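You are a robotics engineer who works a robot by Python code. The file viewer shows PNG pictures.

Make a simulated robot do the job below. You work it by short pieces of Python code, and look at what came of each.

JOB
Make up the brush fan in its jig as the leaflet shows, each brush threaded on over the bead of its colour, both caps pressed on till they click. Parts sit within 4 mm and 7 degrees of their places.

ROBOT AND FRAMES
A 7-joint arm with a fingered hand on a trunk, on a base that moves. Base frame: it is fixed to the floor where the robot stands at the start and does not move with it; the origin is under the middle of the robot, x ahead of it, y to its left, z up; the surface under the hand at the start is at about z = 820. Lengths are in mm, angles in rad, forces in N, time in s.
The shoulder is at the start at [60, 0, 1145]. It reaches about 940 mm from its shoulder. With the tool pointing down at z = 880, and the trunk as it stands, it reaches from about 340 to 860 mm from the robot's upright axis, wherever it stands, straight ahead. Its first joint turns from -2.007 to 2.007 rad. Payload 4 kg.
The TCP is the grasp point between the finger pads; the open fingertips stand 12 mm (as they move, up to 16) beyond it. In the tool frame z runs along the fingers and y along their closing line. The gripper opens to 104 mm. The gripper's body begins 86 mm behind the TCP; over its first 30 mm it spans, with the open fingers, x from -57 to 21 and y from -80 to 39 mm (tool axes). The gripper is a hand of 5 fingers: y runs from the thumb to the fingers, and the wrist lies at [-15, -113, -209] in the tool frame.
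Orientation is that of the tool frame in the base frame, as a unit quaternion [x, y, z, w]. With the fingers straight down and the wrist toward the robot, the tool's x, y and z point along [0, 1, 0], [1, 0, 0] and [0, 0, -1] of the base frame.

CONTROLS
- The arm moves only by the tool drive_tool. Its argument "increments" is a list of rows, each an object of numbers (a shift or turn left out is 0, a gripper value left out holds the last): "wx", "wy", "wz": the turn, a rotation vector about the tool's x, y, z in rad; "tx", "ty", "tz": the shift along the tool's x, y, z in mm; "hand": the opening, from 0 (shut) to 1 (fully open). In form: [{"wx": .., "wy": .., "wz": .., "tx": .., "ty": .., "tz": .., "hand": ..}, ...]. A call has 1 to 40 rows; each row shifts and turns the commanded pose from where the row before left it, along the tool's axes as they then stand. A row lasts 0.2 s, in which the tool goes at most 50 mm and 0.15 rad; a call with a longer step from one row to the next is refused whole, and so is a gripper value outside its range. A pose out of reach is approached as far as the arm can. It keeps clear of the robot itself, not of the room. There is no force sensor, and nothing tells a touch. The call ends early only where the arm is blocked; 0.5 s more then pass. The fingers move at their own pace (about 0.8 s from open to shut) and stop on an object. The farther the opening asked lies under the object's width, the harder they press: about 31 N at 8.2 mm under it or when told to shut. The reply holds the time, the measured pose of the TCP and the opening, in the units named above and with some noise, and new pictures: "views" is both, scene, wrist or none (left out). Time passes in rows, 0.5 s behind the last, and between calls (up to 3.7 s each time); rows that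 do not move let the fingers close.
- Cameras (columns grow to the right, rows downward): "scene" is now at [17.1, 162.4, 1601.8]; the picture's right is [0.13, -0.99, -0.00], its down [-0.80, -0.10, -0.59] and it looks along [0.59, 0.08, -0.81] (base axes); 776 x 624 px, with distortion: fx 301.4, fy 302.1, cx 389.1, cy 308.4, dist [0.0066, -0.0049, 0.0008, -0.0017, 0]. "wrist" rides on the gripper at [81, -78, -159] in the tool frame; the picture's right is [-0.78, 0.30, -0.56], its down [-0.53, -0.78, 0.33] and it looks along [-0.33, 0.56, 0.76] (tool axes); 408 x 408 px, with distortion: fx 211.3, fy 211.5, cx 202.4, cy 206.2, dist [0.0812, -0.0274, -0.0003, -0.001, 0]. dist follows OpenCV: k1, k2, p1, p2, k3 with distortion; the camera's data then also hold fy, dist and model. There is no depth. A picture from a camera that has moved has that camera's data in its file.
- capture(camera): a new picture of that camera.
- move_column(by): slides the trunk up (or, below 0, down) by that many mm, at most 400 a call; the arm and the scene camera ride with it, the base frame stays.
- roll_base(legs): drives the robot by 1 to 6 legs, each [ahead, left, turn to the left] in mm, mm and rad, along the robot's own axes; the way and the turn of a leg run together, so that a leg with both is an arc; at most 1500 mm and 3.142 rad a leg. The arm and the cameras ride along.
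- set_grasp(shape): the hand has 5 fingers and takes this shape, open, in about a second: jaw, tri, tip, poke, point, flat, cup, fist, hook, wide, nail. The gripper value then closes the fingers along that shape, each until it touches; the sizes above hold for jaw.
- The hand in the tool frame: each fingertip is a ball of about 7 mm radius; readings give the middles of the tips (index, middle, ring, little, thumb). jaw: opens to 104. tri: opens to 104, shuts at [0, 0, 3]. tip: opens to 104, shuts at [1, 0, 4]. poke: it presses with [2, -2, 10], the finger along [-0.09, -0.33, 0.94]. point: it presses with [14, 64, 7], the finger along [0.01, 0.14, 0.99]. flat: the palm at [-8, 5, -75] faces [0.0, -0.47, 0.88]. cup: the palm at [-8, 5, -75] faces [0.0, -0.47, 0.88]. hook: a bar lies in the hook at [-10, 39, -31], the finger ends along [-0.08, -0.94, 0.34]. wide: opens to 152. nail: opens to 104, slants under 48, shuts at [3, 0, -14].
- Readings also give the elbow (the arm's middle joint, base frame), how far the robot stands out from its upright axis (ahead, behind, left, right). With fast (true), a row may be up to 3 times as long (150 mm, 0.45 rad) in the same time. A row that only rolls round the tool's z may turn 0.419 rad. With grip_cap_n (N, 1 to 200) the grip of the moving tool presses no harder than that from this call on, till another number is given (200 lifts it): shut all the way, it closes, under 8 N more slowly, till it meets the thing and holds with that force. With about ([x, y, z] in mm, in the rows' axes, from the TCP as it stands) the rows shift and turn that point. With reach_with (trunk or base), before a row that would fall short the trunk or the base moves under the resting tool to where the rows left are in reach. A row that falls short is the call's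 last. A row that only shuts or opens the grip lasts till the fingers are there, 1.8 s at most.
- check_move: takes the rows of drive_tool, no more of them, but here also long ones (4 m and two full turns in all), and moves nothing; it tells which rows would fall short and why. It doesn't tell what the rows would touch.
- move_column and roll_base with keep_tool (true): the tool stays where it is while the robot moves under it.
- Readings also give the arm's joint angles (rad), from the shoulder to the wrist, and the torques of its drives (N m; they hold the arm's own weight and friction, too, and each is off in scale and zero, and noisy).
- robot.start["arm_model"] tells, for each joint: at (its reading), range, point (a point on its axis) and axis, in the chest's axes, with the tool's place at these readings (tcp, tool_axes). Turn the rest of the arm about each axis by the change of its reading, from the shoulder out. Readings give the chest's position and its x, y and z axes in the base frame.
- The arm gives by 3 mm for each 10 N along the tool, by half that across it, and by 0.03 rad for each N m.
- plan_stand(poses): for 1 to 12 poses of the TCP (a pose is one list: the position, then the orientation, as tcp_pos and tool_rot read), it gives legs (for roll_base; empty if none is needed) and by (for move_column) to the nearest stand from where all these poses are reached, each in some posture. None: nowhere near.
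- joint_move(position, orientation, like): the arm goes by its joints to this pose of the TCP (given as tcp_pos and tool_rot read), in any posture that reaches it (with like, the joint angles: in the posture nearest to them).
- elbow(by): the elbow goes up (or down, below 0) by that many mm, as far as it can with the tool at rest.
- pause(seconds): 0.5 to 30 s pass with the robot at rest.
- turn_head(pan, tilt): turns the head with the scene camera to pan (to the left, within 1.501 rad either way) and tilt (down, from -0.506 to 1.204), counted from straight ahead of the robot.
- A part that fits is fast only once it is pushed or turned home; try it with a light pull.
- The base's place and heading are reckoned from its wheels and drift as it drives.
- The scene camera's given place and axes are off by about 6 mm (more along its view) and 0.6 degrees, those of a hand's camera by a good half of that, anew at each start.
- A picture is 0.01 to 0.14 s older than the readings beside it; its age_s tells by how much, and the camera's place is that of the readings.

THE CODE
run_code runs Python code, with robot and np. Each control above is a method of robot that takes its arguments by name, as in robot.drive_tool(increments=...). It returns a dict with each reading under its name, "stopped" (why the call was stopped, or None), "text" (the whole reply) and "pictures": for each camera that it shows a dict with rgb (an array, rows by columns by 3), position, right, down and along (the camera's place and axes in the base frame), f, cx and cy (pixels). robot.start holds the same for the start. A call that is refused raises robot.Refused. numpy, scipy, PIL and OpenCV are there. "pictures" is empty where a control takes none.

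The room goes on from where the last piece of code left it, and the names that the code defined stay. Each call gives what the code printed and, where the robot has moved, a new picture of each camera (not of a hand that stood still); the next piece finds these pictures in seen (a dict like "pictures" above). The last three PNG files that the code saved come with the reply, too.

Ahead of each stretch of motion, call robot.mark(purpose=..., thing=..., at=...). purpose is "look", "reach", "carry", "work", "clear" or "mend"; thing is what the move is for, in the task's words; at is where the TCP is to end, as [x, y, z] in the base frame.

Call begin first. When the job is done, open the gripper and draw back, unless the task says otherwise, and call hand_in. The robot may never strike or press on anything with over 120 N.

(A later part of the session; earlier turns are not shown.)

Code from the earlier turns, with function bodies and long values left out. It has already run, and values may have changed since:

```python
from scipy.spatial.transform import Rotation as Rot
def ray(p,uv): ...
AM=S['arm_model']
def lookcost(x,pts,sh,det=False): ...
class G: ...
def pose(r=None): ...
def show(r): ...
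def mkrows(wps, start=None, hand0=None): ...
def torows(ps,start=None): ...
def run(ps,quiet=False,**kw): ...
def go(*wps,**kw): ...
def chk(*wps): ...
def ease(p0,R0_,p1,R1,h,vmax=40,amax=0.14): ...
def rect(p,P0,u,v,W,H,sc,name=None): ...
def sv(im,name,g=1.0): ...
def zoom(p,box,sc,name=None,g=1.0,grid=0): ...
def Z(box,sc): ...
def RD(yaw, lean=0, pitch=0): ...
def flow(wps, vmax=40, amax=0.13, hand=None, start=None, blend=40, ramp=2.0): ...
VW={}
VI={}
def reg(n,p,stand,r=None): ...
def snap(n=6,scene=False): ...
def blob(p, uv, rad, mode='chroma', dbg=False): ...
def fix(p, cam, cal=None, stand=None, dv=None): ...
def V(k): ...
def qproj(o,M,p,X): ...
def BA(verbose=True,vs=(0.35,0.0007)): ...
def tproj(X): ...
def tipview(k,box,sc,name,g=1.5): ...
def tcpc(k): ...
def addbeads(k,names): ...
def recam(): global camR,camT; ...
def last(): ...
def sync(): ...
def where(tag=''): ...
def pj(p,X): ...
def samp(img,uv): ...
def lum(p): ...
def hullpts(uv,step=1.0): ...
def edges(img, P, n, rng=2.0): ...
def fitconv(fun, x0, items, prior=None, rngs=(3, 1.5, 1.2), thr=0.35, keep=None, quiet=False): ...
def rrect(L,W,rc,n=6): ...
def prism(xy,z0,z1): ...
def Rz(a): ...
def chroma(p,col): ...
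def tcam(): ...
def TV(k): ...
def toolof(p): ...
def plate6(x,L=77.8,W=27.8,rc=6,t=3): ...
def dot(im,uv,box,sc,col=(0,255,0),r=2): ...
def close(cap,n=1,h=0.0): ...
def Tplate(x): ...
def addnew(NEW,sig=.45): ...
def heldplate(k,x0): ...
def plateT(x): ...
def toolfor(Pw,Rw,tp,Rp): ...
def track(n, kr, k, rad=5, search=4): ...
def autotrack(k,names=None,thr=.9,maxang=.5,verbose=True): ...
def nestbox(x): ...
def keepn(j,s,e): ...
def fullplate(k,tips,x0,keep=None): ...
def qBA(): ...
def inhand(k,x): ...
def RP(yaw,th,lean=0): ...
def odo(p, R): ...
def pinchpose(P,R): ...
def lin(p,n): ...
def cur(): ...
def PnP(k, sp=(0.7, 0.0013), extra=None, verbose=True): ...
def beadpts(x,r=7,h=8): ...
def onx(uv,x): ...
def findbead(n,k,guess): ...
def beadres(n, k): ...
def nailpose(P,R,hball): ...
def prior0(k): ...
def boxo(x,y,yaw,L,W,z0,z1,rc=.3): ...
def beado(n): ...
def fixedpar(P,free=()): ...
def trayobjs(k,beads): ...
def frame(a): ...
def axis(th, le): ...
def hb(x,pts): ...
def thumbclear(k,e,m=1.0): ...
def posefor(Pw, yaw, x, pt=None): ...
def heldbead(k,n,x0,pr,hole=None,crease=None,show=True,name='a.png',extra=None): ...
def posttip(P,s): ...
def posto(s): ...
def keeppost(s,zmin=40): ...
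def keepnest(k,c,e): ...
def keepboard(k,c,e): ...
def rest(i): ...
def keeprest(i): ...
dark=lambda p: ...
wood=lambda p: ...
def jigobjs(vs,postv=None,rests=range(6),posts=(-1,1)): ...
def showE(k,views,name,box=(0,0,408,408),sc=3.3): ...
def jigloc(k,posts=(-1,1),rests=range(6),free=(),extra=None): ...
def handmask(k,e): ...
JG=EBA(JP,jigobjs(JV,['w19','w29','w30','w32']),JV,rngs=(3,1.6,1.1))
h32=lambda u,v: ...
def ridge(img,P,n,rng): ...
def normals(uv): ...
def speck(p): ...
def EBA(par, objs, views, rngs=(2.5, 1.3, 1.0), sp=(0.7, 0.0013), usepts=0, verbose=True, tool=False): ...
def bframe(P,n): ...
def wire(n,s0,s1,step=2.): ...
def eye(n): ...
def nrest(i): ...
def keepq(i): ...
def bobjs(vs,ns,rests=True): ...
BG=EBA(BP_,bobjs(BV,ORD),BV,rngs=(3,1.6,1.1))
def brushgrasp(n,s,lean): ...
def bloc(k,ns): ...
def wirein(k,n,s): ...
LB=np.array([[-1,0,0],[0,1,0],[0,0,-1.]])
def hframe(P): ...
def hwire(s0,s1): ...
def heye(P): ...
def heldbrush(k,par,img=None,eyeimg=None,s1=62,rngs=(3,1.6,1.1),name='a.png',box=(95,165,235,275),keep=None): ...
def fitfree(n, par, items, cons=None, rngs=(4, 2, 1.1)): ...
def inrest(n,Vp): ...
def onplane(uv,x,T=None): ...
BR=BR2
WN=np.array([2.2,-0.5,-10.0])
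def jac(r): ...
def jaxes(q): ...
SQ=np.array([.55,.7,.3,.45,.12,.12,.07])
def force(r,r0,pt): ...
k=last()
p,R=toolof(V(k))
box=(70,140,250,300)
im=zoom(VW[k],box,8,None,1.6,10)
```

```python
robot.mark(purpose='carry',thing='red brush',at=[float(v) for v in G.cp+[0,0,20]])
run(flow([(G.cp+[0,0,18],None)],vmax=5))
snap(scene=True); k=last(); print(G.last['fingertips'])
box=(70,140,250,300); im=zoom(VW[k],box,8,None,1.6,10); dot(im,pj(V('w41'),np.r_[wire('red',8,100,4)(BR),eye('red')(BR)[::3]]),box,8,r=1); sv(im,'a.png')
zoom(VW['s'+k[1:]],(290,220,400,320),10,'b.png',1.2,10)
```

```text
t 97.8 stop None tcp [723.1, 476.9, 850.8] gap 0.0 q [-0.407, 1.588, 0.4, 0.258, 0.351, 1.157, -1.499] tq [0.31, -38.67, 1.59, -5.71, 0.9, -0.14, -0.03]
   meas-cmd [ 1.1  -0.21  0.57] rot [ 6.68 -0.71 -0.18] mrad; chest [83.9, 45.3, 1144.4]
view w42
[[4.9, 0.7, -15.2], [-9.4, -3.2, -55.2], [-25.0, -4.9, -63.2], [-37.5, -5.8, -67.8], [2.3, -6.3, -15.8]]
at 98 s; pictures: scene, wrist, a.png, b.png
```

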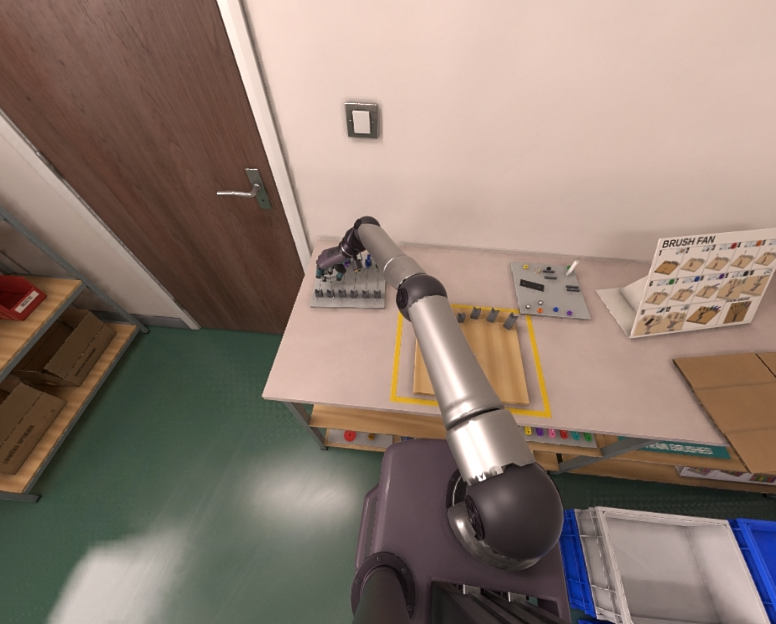

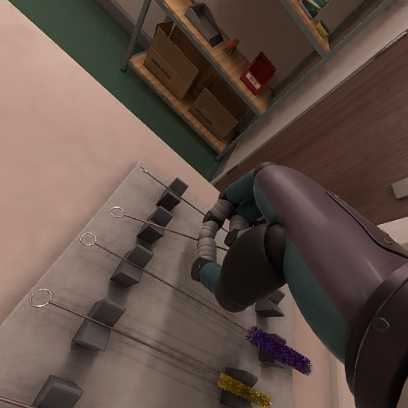

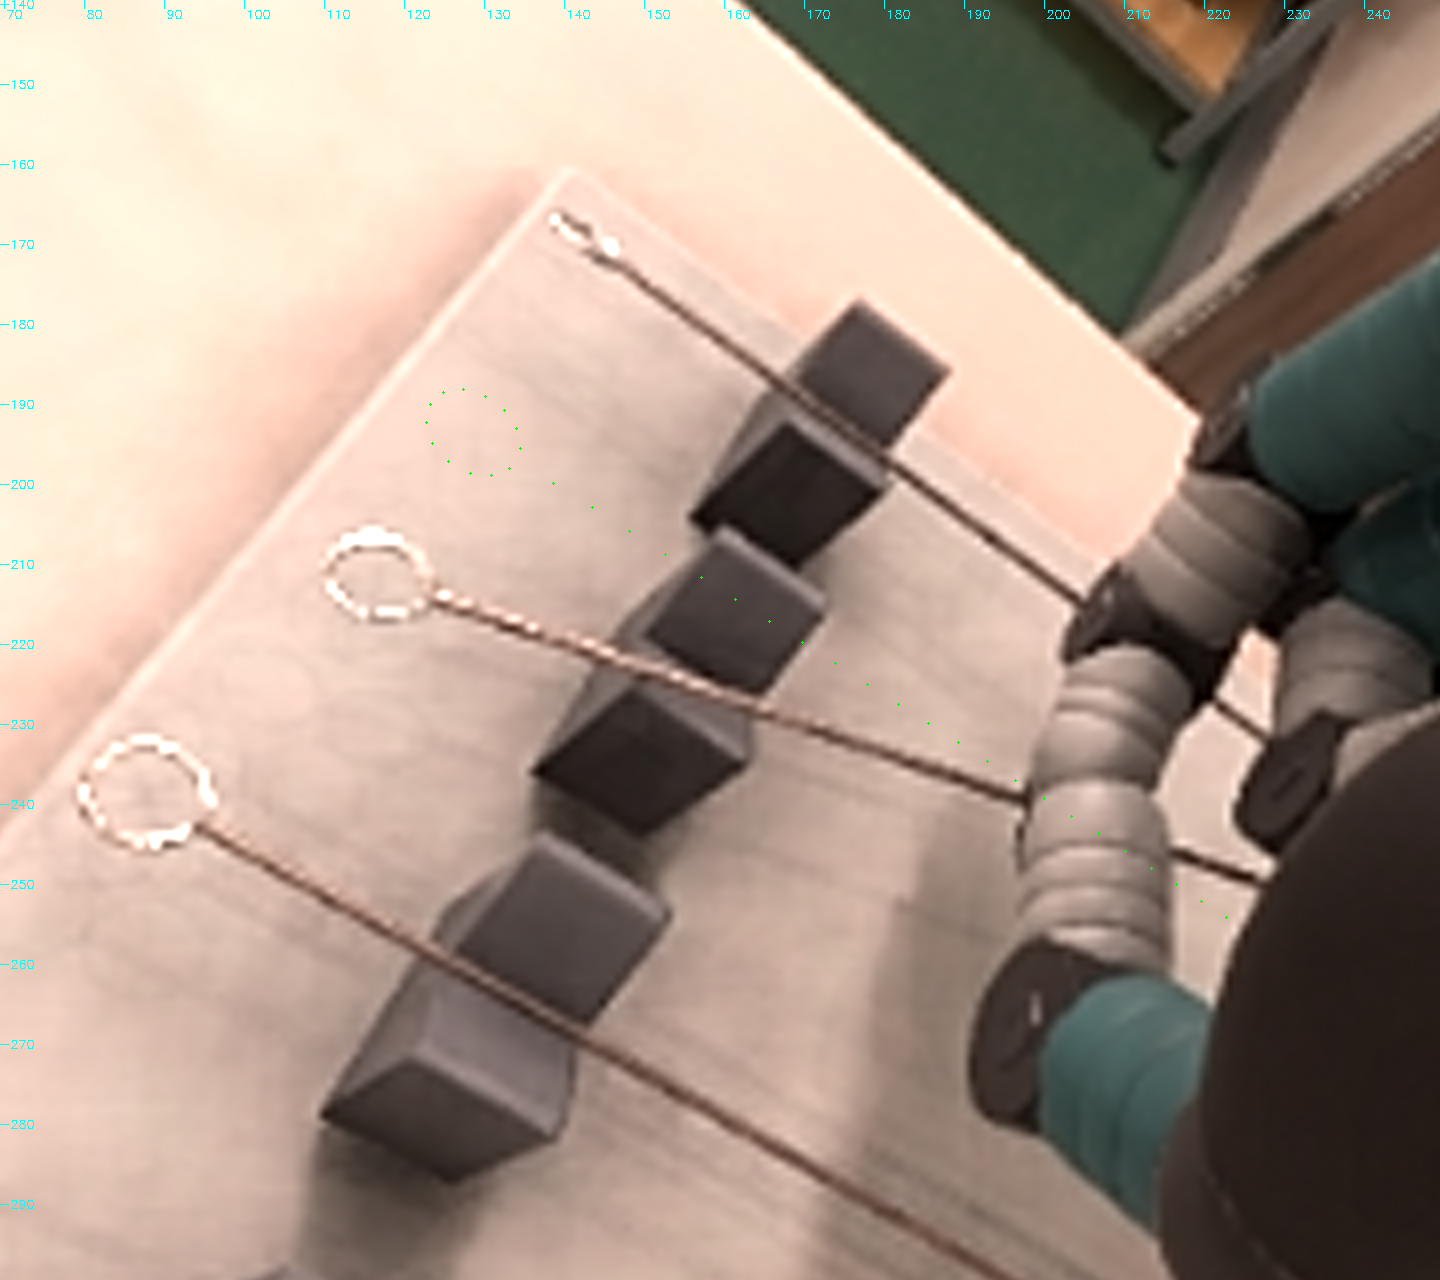

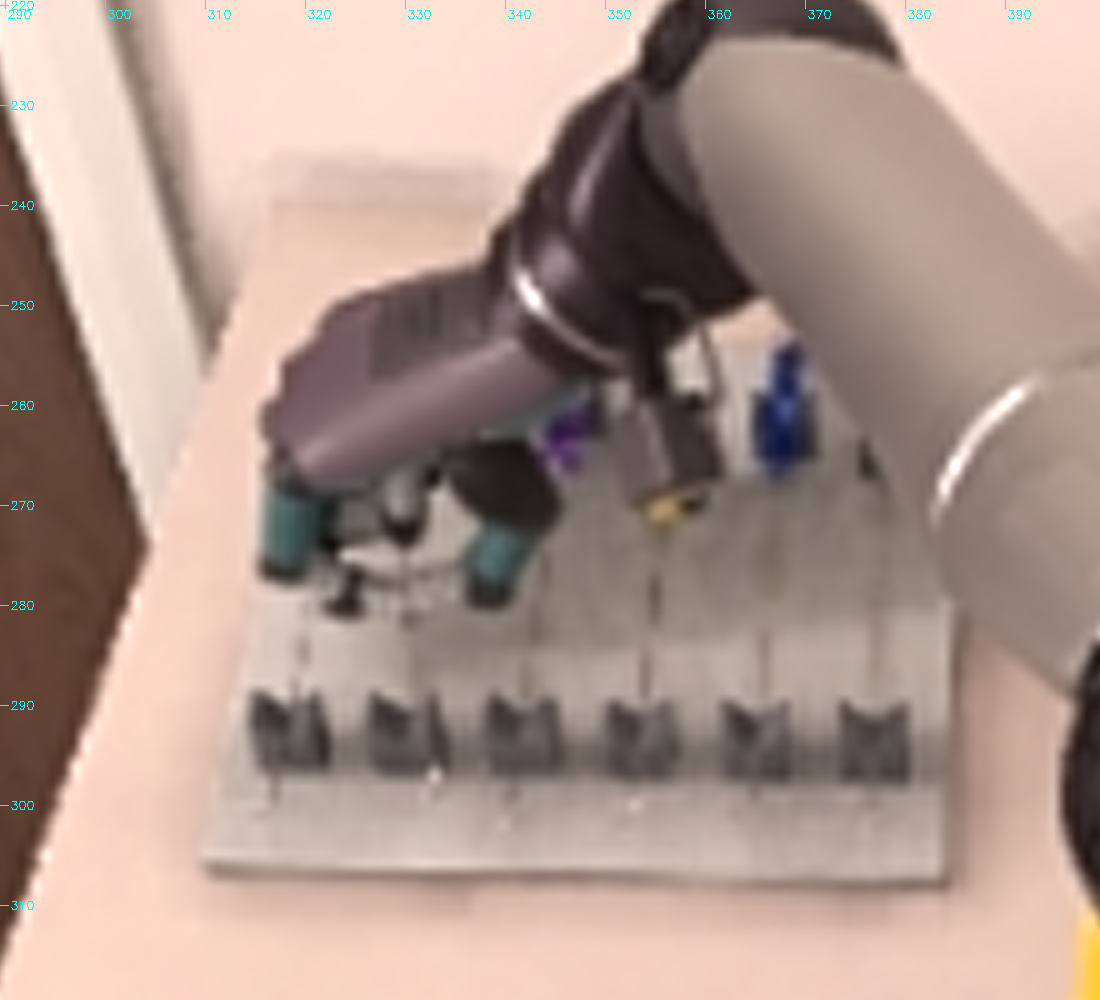

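```python
k='w42'; bloc(k,['purple','yellow']); p,R=toolof(V(k)); print(p)
def hinit(k,uv,g=np.array([3.,-1.,-8.6]),L=72.):
    # eye on the ray through uv at distance L from the grip point g (the solution nearer to the tool's x axis)
    T=tcam(); d=np.ravel(ray(T,uv)); d=d/np.linalg.norm(d); c=T['position']-g; b=c@d; disc=b*b-(c@c-L*L)
    sols=[T['position']+d*(-b+s*np.sqrt(max(disc,0))) for s in (-1,1)]; print('eye candidates',sols,'disc',np.sqrt(abs(disc))*np.sign(disc))
    out=[]
    for e in sols:
        u=LB.T@(g-e)/np.linalg.norm(g-e); a=np.arctan2(u[1],u[0]); pp=np.arcsin(u[2]); w=(g-e)/np.linalg.norm(g-e); s=-e[0]/w[0]; X=e+w*s
        out.append(dict(y=X[1],z=X[2],s=s,a=a,p=pp))
    return out
for h in hinit(k,(116.6,211.3)):
    print(h)
    par={n:(h[n],sg) for n,sg in dict(y=1.5,z=1,s=2,a=.15,p=.15).items()}; par['r']=(0,.3); par['Re']=(4.25,1e-3)
    HP=heldbrush(k,par,s1=62,rngs=(2,1.4,1.1),name='a.png',box=(100,190,240,265),img=lambda p:speck(p))
```

```text
[722.49 476.3  850.31]
eye candidates [array([ 73.75, -12.3 ,  -1.26]), array([ 73.75, -12.3 ,  -1.26])] disc -1.7807971677489112
{'y': np.float64(-0.5206525768737471), 'z': np.float64(-8.911069436950633), 's': np.float64(75.07595726032618), 'a': np.float64(0.15844315902397926), 'p': np.float64(0.10203542061921814)}
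{'Re': 4.25, 'y': -0.804, 'z': -8.772, 's': 74.609, 'a': 0.155, 'p': 0.107, 'r': -0.28} eye [ 73.3  -12.26  -0.82] sd {'y': 0.282, 'z': 0.65, 's': 0.108, 'a': 0.017, 'p': 0.042, 'r': 0.046}
{'y': np.float64(-0.5206525768737471), 'z': np.float64(-8.911069436950633), 's': np.float64(75.07595726032618), 'a': np.float64(0.15844315902397926), 'p': np.float64(0.10203542061921814)}
{'Re': 4.25, 'y': -0.804, 'z': -8.772, 's': 74.609, 'a': 0.155, 'p': 0.107, 'r': -0.28} eye [ 73.3  -12.26  -0.82] sd {'y': 0.282, 'z': 0.65, 's': 0.108, 'a': 0.017, 'p': 0.042, 'r': 0.046}
at 98 s; pictures: a.png
```

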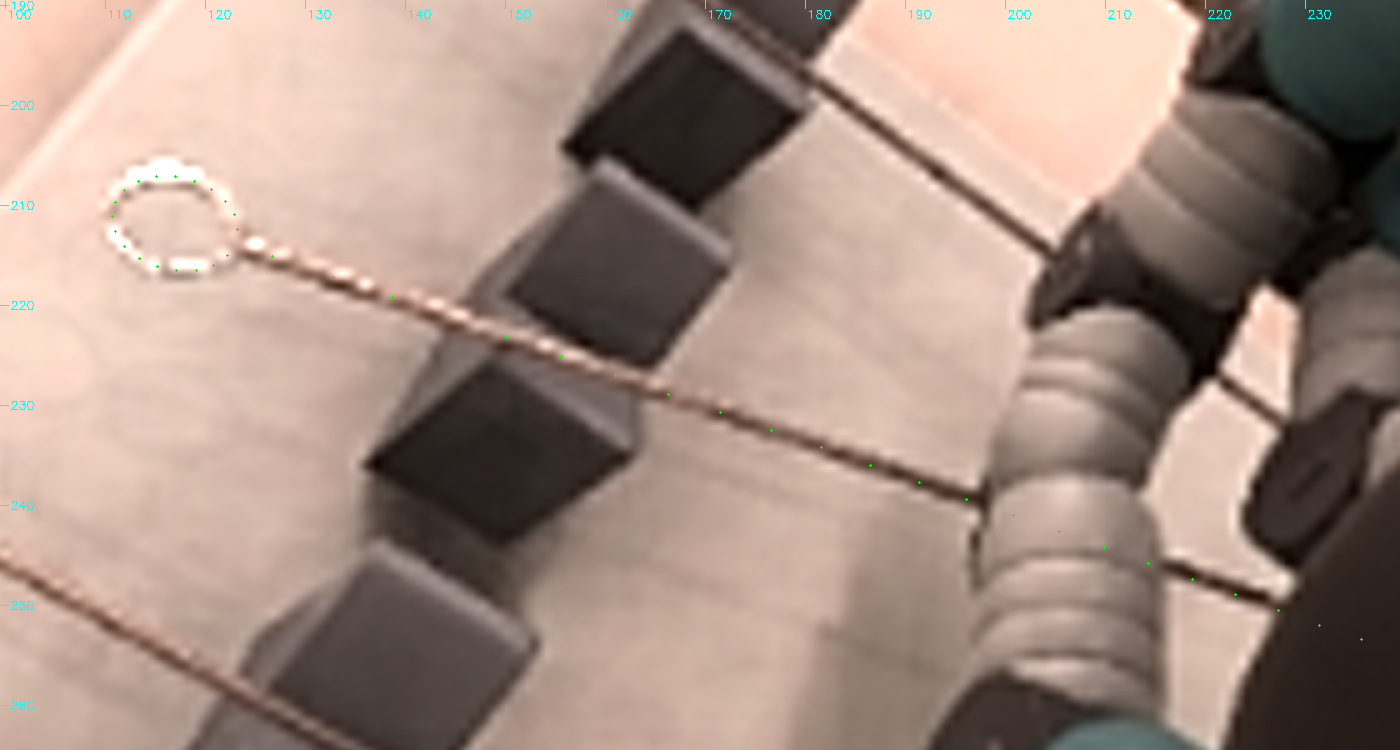

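```python
snap(n=16,scene=True); k=last(); ks='s'+k[1:]
bloc(k,['purple','yellow']); p,R=toolof(V(k))
EBA(fixedpar(BG),[(nrest(i),dark,[ks],keepq(i)) for i in range(6)]+[(wire(n,52,120),dark,[ks],None,'ridge',.3) for n in ['yellow','blue','orange']],[ks],rngs=(2,1.3,1),sp=(2,.003))
box=(305,265,365,312); a=zoom(VW[ks],box,24,None,1.2,5); b=zoom(VW['s38'],box,24,None,1.2,5)
T=tcam(); d=np.ravel(ray(T,(116.6,211.3)))
for z in (-20,-10,0,10):
    e=T['position']+d*(z-T['position'][2])/d[2]; print(e,p+R@e); dot(a,pj(V(ks),p+R@e),box,24,r=3)
for n in ['purple','yellow','green']: dot(a,pj(V(ks),bframe(BG,n)[0]),box,24,(255,0,0),r=3)
sv(a,'a.png'); sv(b,'b.png')
sv(np.vstack([zoom(VW[q],(100,190,240,265),10,None,1.5,10) for q in ['w42',k]]),'c.png')
```

```text
view w43
{}
s43 dv [-0.81  0.39  0.74  1.47  0.38 -0.29] 
[ 74.43 -20.2  -20.  ] [652.96 441.88 868.46]
[ 74.07 -15.98 -10.  ] [652.44 446.96 858.88]
[ 73.7  -11.77   0.  ] [651.91 452.04 849.3 ]
[73.34 -7.56 10.  ] [651.38 457.12 839.72]
at 98 s; pictures: a.png, b.png, c.png
```

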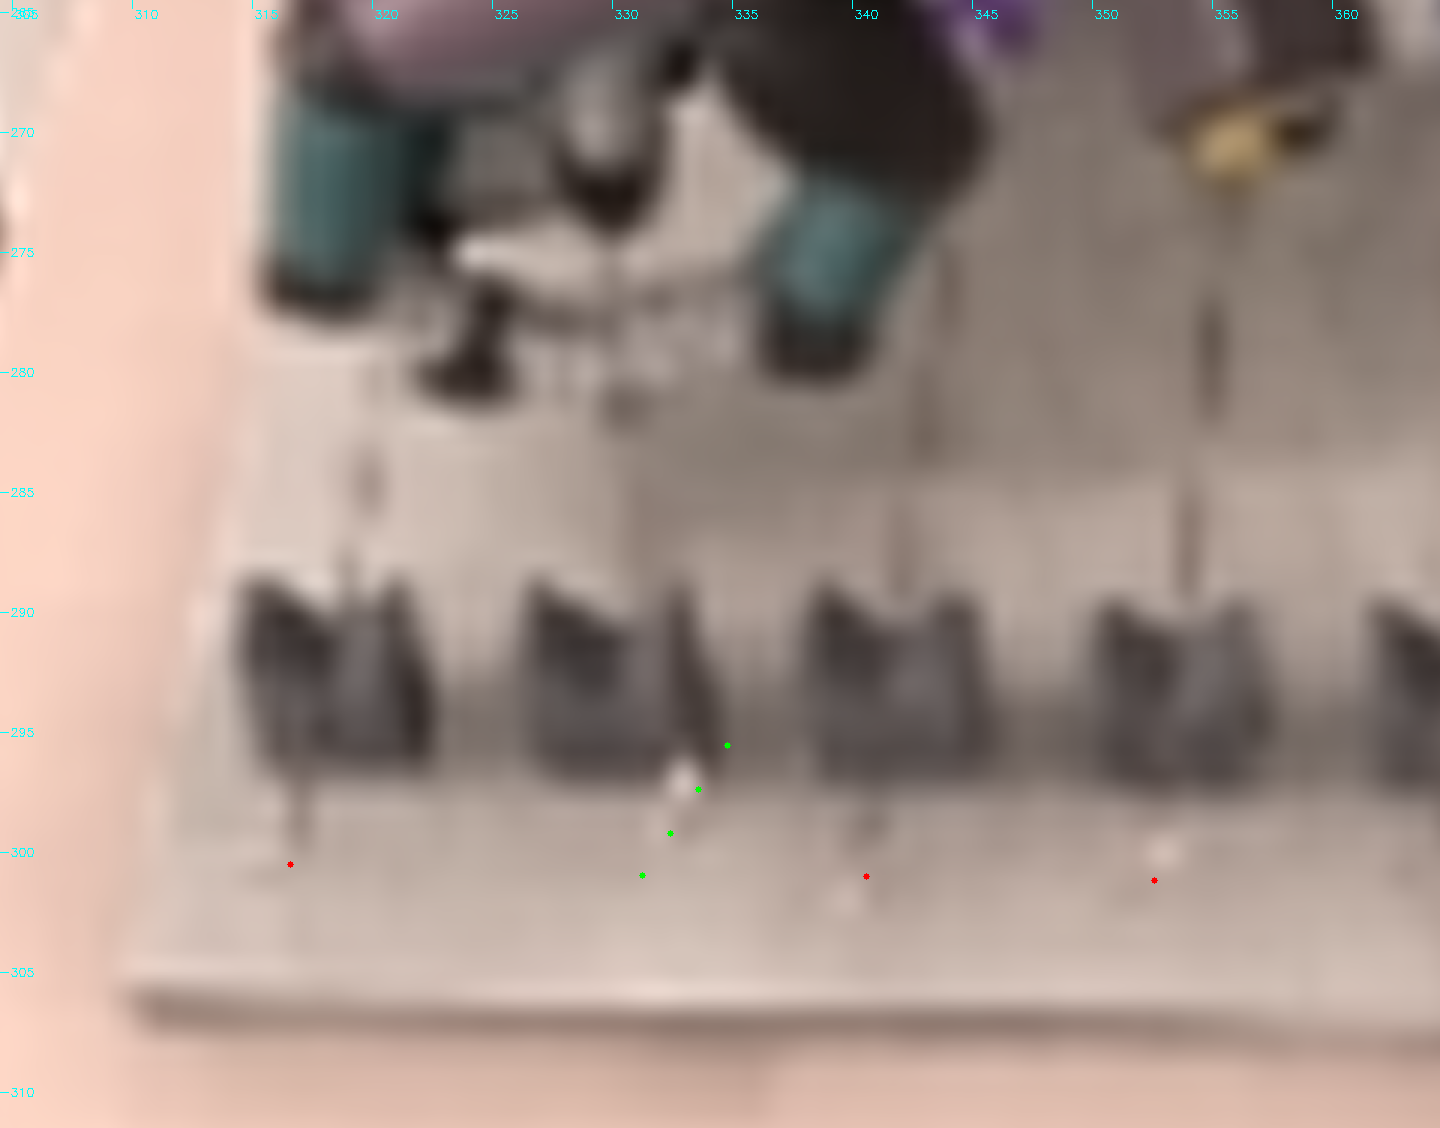

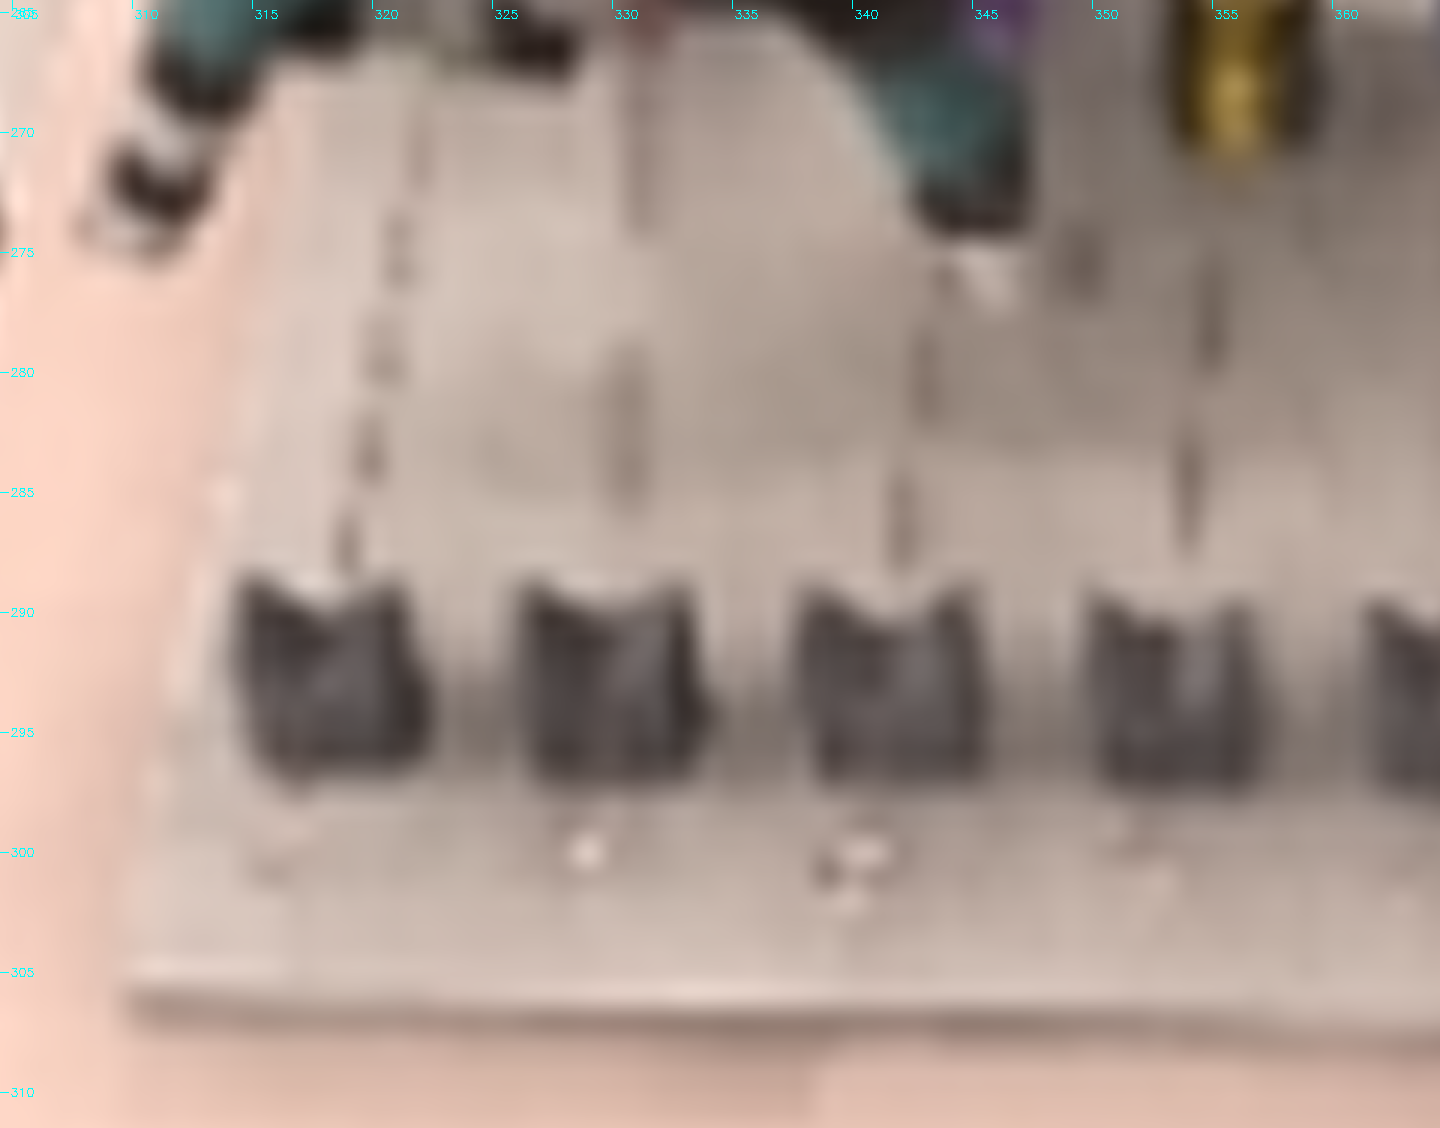

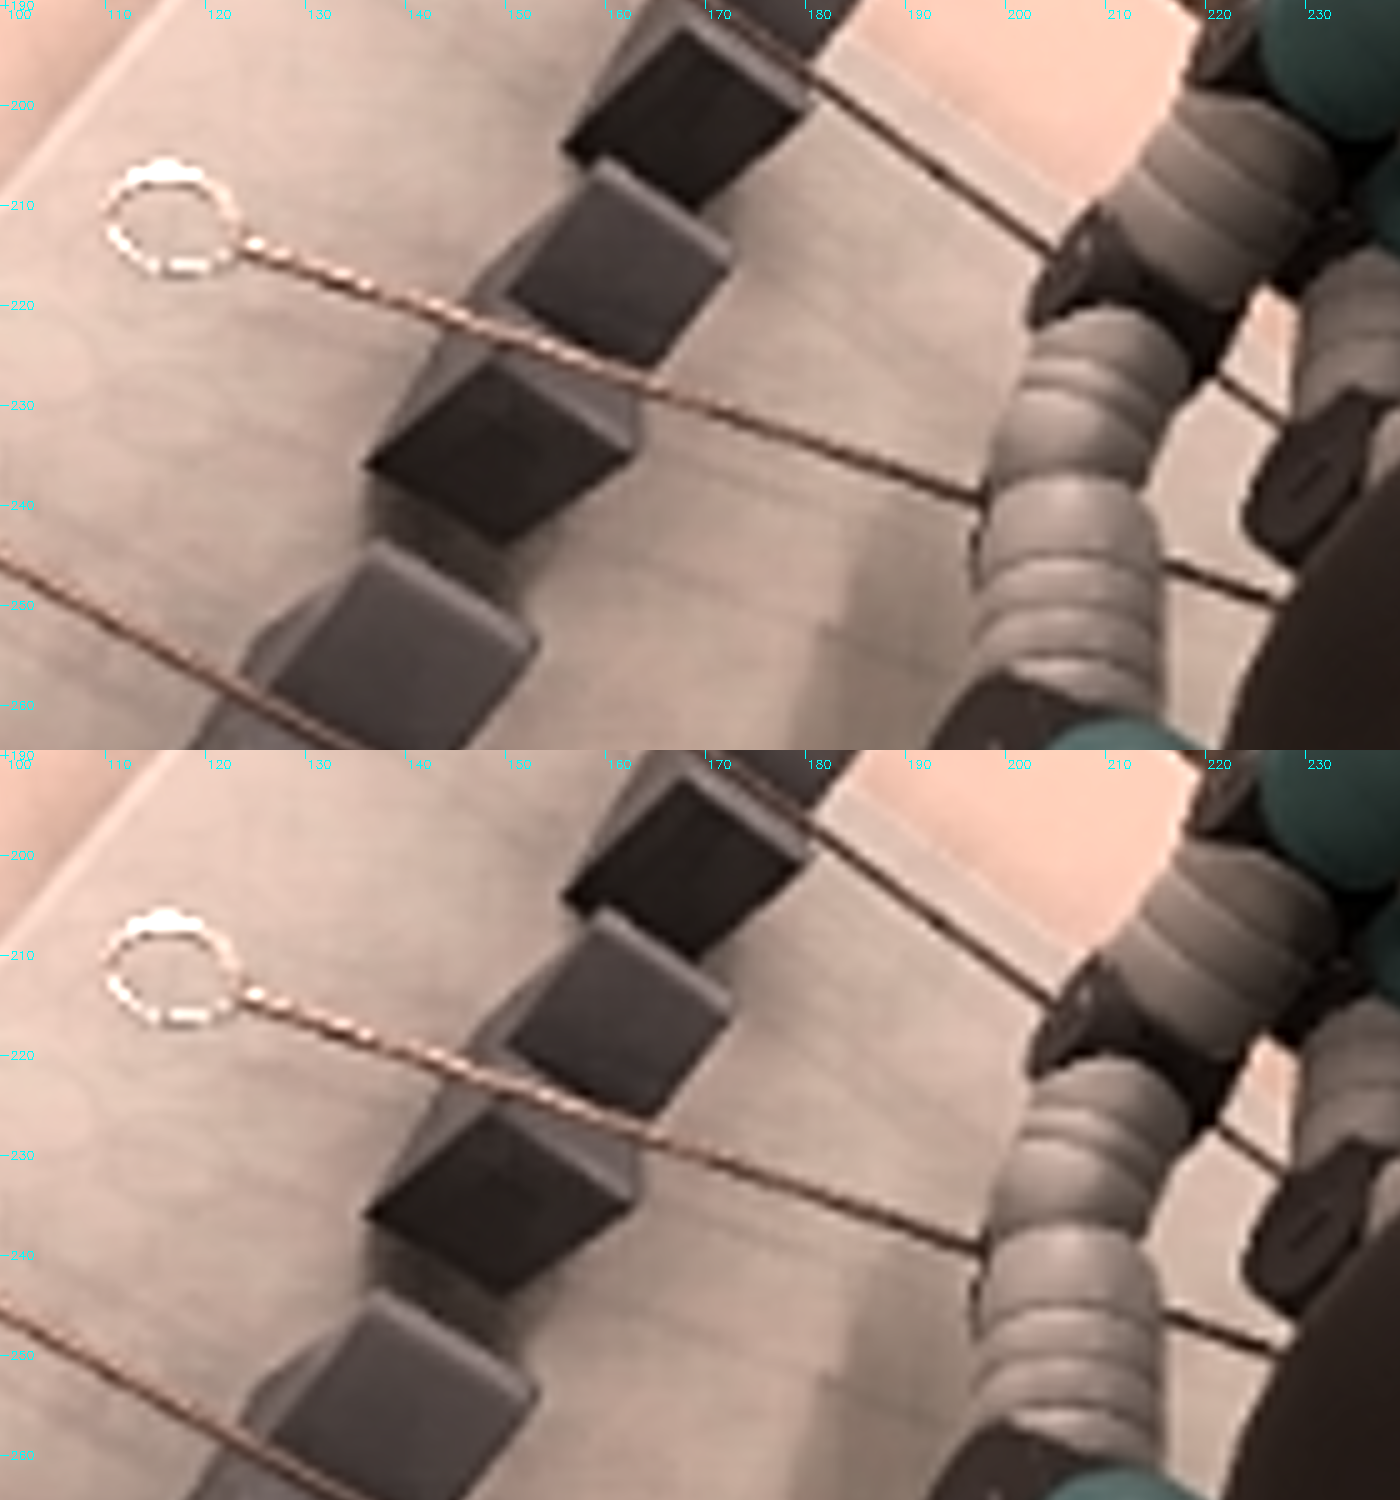

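```python
k=last(); h=hinit(k,(116.6,211.3))[0]
par={n:(h[n],sg) for n,sg in dict(y=1.5,z=.7,s=2,a=.15).items()}; par['p']=(0.06,.02); par['r']=(-.2,.3); par['Re']=(4.25,1e-3)
HP=heldbrush(k,par,s1=62,rngs=(2,1.4,1.1),name=None,img=speck)
PFt=posttip(JG,1); print(PFt)
def restdir(i,P=None): P=PFt if P is None else P; return np.arctan2(JG['r%dy'%i]-P[1],JG['r%dx'%i]-P[0])
def brushpose(E,yaw,HP,pitch=0,roll=0):
    o,Rh=hframe(HP); Rw=Rz(yaw)@Rot.from_rotvec([0,-pitch,0]).as_matrix()@Rot.from_rotvec([roll,0,0]).as_matrix(); R=Rw@Rh.T; return np.array(E)-R@o,R
p,R=toolof(V(k)); o,Rh=hframe(HP); print('world frame now',R@Rh, p+R@o, p+R@(o+Rh[:,0]*200))
cur()
for z in (945,851):
    q,Rq=brushpose([PFt[0],PFt[1],z],restdir(0),HP); print(q,Rq); chk((q,Rq))
    print('knuckles',[np.round(q+Rq@np.array(x),1) for x in [(2,-30,-25),(3,19,-18),(3,42,-35),(-10,5,-38)]], 'cam',q+Rq@tcam()['position'])
```

```text
eye candidates [array([ 73.75, -12.3 ,  -1.26]), array([ 73.75, -12.3 ,  -1.26])] disc -1.7807971677489112
{'Re': 4.25, 'y': -0.821, 'z': -8.821, 's': 74.628, 'a': 0.173, 'p': 0.063, 'r': -0.316} eye [ 73.37 -13.64  -4.12] sd {'y': 0.211, 'z': 0.462, 's': 0.094, 'a': 0.006, 'p': 0.013, 'r': 0.03}
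[479.39  22.63 918.2 ]
world frame now [[ 0.94 -0.31 -0.15]
 [ 0.33  0.92  0.19]
 [ 0.08 -0.22  0.97]] [652.63 449.9  853.23] [840.61 516.41 868.74]
[532.38  74.72 936.87] [[-0.83 -0.5  -0.25]
 [-0.55  0.82  0.19]
 [ 0.11  0.3  -0.95]]
every row is in reach
fingertips at the last pose, as now bent (base frame): [[532.0, 71.0, 952.0], [555.0, 67.0, 989.0], [571.0, 73.0, 993.0], [583.0, 78.0, 996.0], [538.0, 66.0, 951.0]]
knuckles [array([552. ,  44.4, 952. ]), array([525. ,  85.2, 959.9]), array([517.8, 100.7, 982.8]), array([547.8,  77.1, 973.3])] cam [ 544.63  -61.27 1070.78]
[532.38  74.72 842.87] [[-0.83 -0.5  -0.25]
 [-0.55  0.82  0.19]
 [ 0.11  0.3  -0.95]]
every row is in reach
fingertips at the last pose, as now bent (base frame): [[532.0, 70.0, 858.0], [556.0, 67.0, 895.0], [572.0, 73.0, 899.0], [584.0, 78.0, 902.0], [538.0, 66.0, 857.0]]
knuckles [array([552. ,  44.4, 858. ]), array([525. ,  85.2, 865.9]), array([517.8, 100.7, 888.8]), array([547.8,  77.1, 879.3])] cam [544.63 -61.27 976.78]
at 98 s; pictures: scene, wrist
```

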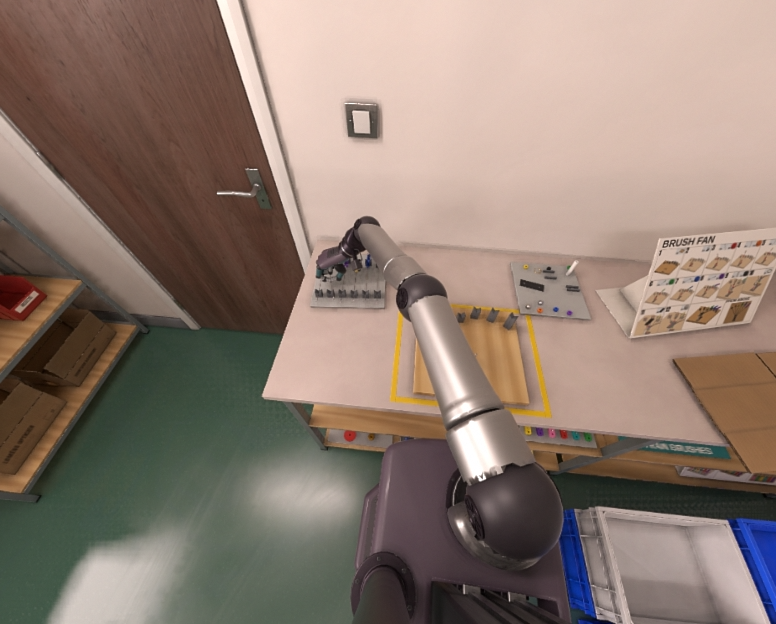

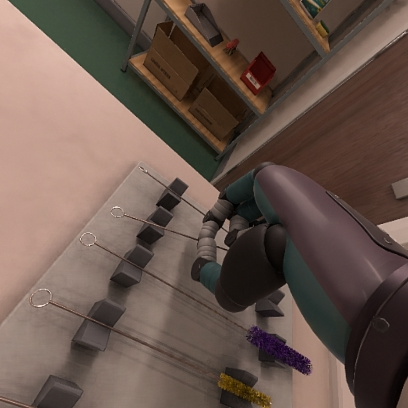

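```python
q,Rq=brushpose([PFt[0],PFt[1],940],restdir(0),HP,roll=-.1)
robot.mark(purpose='carry',thing='red brush',at=[float(v) for v in q-[0,0,89]])
p0=G.cp.copy()
run(flow([(p0+[-5,-3,55],None),(p0+[-40,-70,105],None),(q+[20,60,25],Rq),(q,Rq)],vmax=35,blend=35,ramp=3))
snap(n=8,scene=True); k=last(); print(G.last['fingertips'])
zoom(VW[k],(60,140,260,320),7,'a.png',1.5,10)
zoom(VW['s'+k[1:]],(370,260,520,400),9,'b.png',1.2,10)
```

```text
t 102.6 stop None tcp [532.3, 72.8, 932.5] gap 0.0 q [0.442, 0.918, 0.414, 1.522, 0.274, 1.367, -2.323] tq [-0.55, -25.85, 2.5, -3.64, 0.67, 0.74, 0.09]
   meas-cmd [-0.63 -1.3   0.94] rot [-2.43 -5.32  3.6 ] mrad; chest [83.3, 43.2, 1145.4]
view w44
[[4.9, 0.7, -15.2], [-9.4, -3.2, -55.2], [-25.0, -4.9, -63.2], [-37.5, -5.8, -67.8], [2.3, -6.3, -15.8]]
at 103 s; pictures: scene, wrist, a.png, b.png
```

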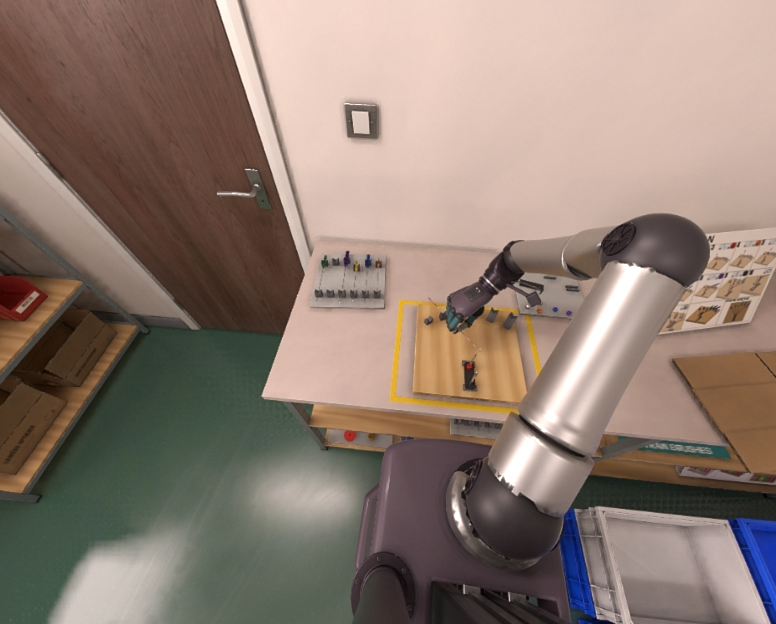

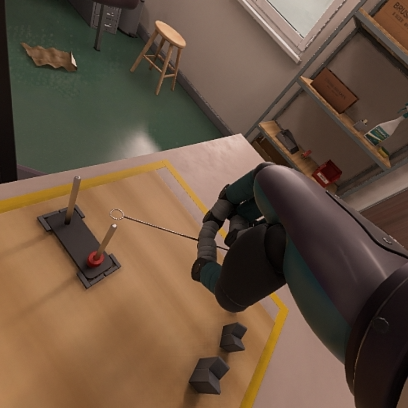

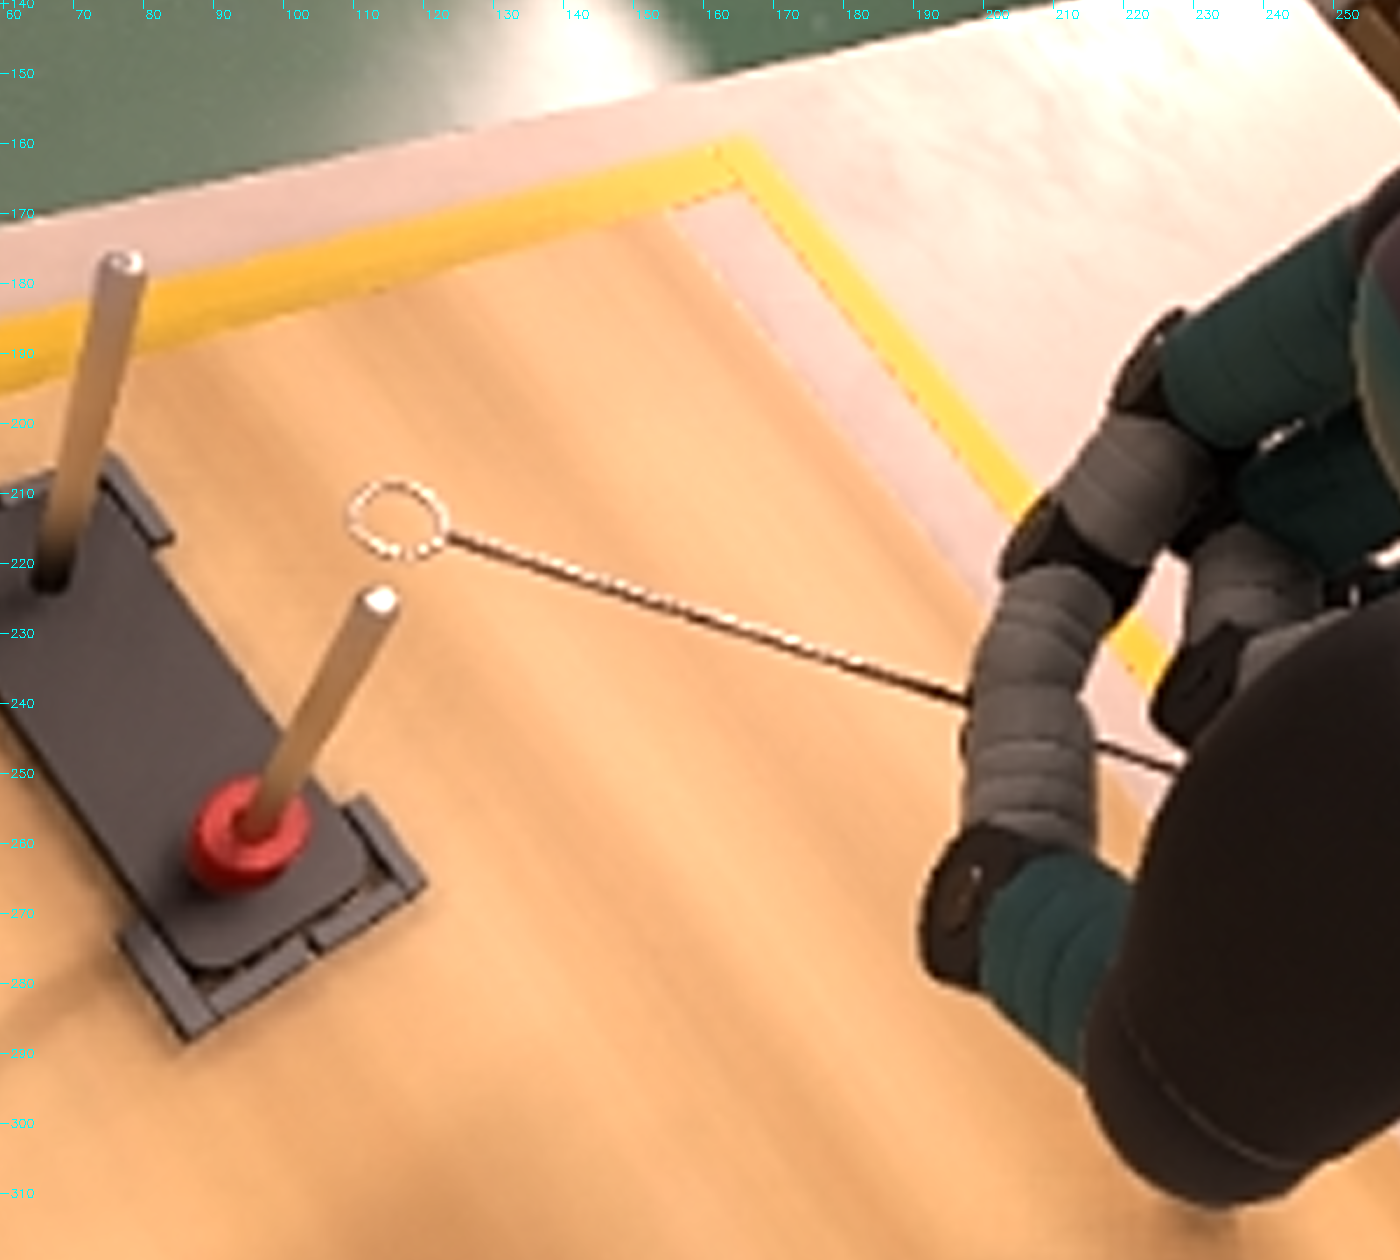

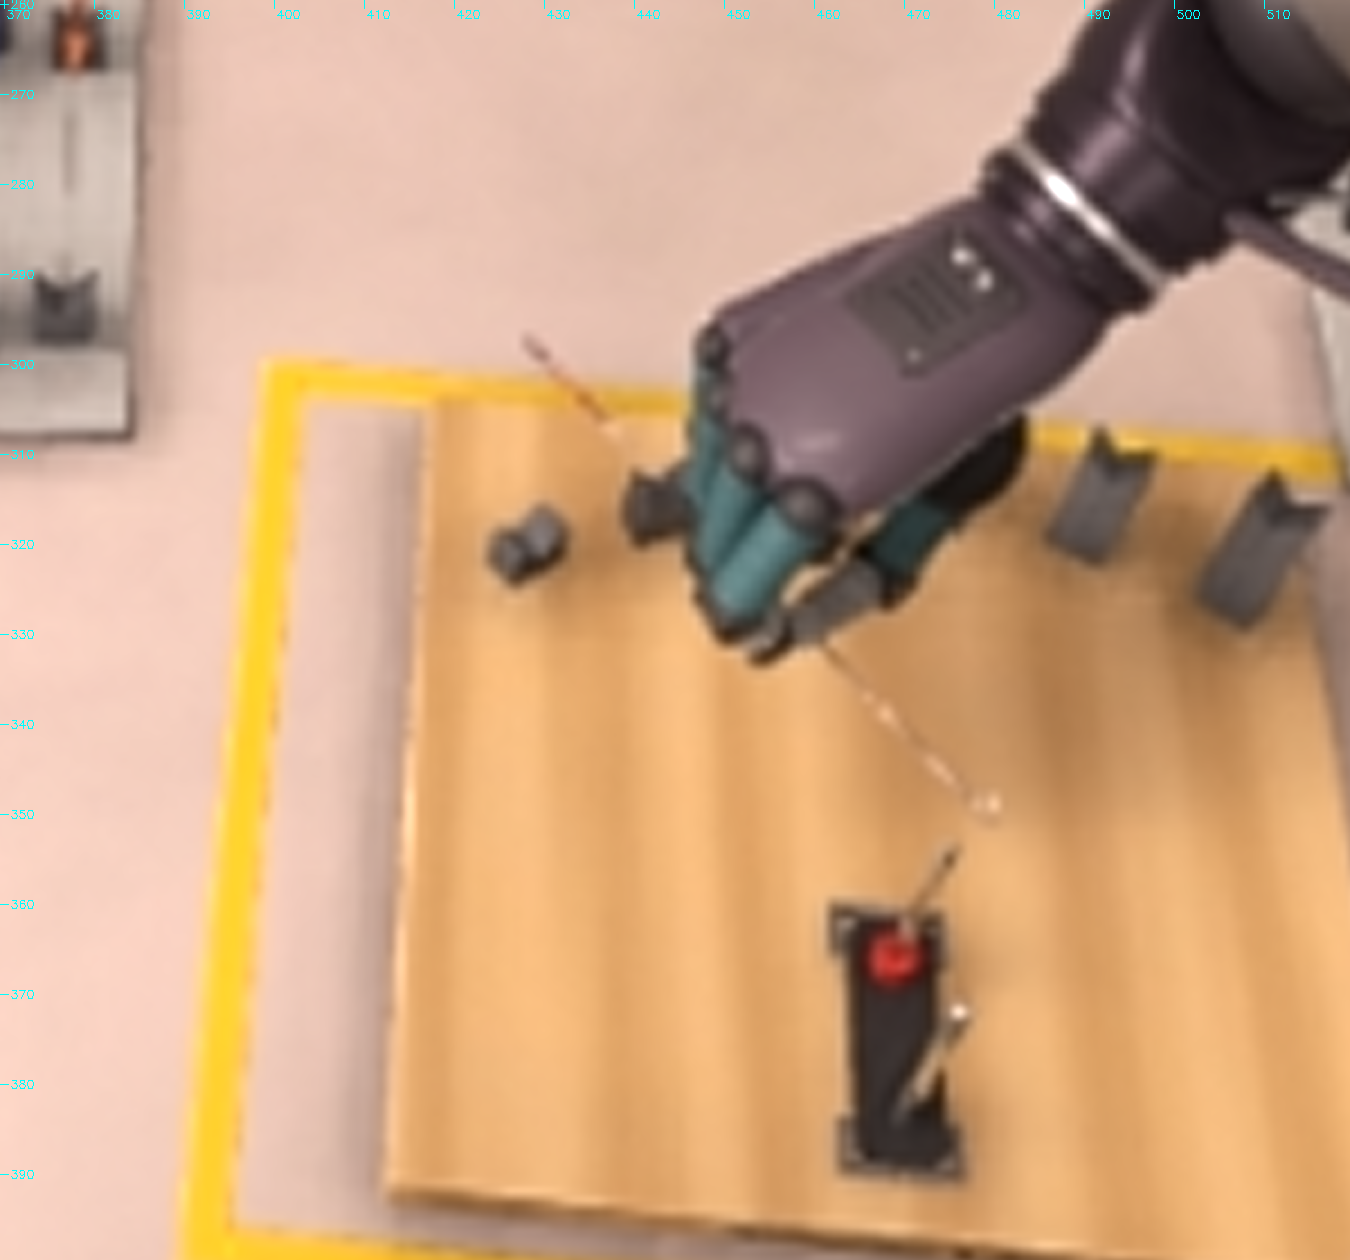

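```python
k='w44'; ks='s44'
P=EBA(fixedpar(JG),jigobjs([k,ks],postv=[k],rests=[0,1,4,5]),[k,ks],usepts=0,rngs=(3,1.6,1.1),sp=(.9,.0015))
p,R=toolof(V(k)); print(p-G.cp)
showE(k,[k,ks],'a.png'); showE(ks,[k,ks],'b.png',(390,280,550,410),9)
def world_of(HP,k,n='b'):
    p,R=toolof(V(k)); o,Rh=hframe(HP); Rw=R@Rh; e=p+R@o; a,pp,r=Rot.from_matrix(Rw).as_euler('ZYX'); return {n+'x':e[0],n+'y':e[1],n+'z':e[2],n+'a':a,n+'p':-pp,n+'r':r,'Re':4.25}
h=hinit(k,(116.3,213.8))[0]
par={n:(h[n],sg) for n,sg in dict(y=1.5,z=.7,s=2,a=.15).items()}; par['p']=(0.06,.02); par['r']=(-.2,.3); par['Re']=(4.25,1e-3); par['a']=(.2,.15)
HP=heldbrush(k,par,s1=62,rngs=(2,1.4,1.1),name=None,img=speck); W=world_of(HP,k); print(W)
box=(420,290,490,360); im=zoom(VW[ks],box,20,None,1.1,10); dot(im,pj(V(ks),np.r_[wire('b',8,205,8)(W),eye('b')(W)[::5],[PFt]]),box,20,r=2); sv(im,'c.png')
```

```text
{}
w44 dv [-1.68 -0.94  0.49  0.14 -3.77  4.91] [530.26  73.15 932.42]
s44 dv [-0.29 -0.11 -0.56  0.76  0.49 -0.03] 
[-2.67 -0.94  0.85]
eye candidates [array([ 73.25, -16.74,  -7.76]), array([ 72.65, -10.78,   6.8 ])] disc 7.871402447360974
{'Re': 4.25, 'y': -0.87, 'z': -8.627, 's': 74.377, 'a': 0.197, 'p': 0.058, 'r': -0.319} eye [ 72.82 -15.39  -4.29] sd {'y': 0.204, 'z': 0.457, 's': 0.101, 'a': 0.005, 'p': 0.013, 'r': 0.031}
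{'bx': np.float64(478.49039262501867), 'by': np.float64(20.085187075700915), 'bz': np.float64(940.2394554565952), 'ba': np.float64(0.7622553648534383), 'bp': np.float64(0.005809089019139346), 'br': np.float64(-0.10833725225554475), 'Re': 4.25}
at 103 s; pictures: a.png, b.png, c.png
```

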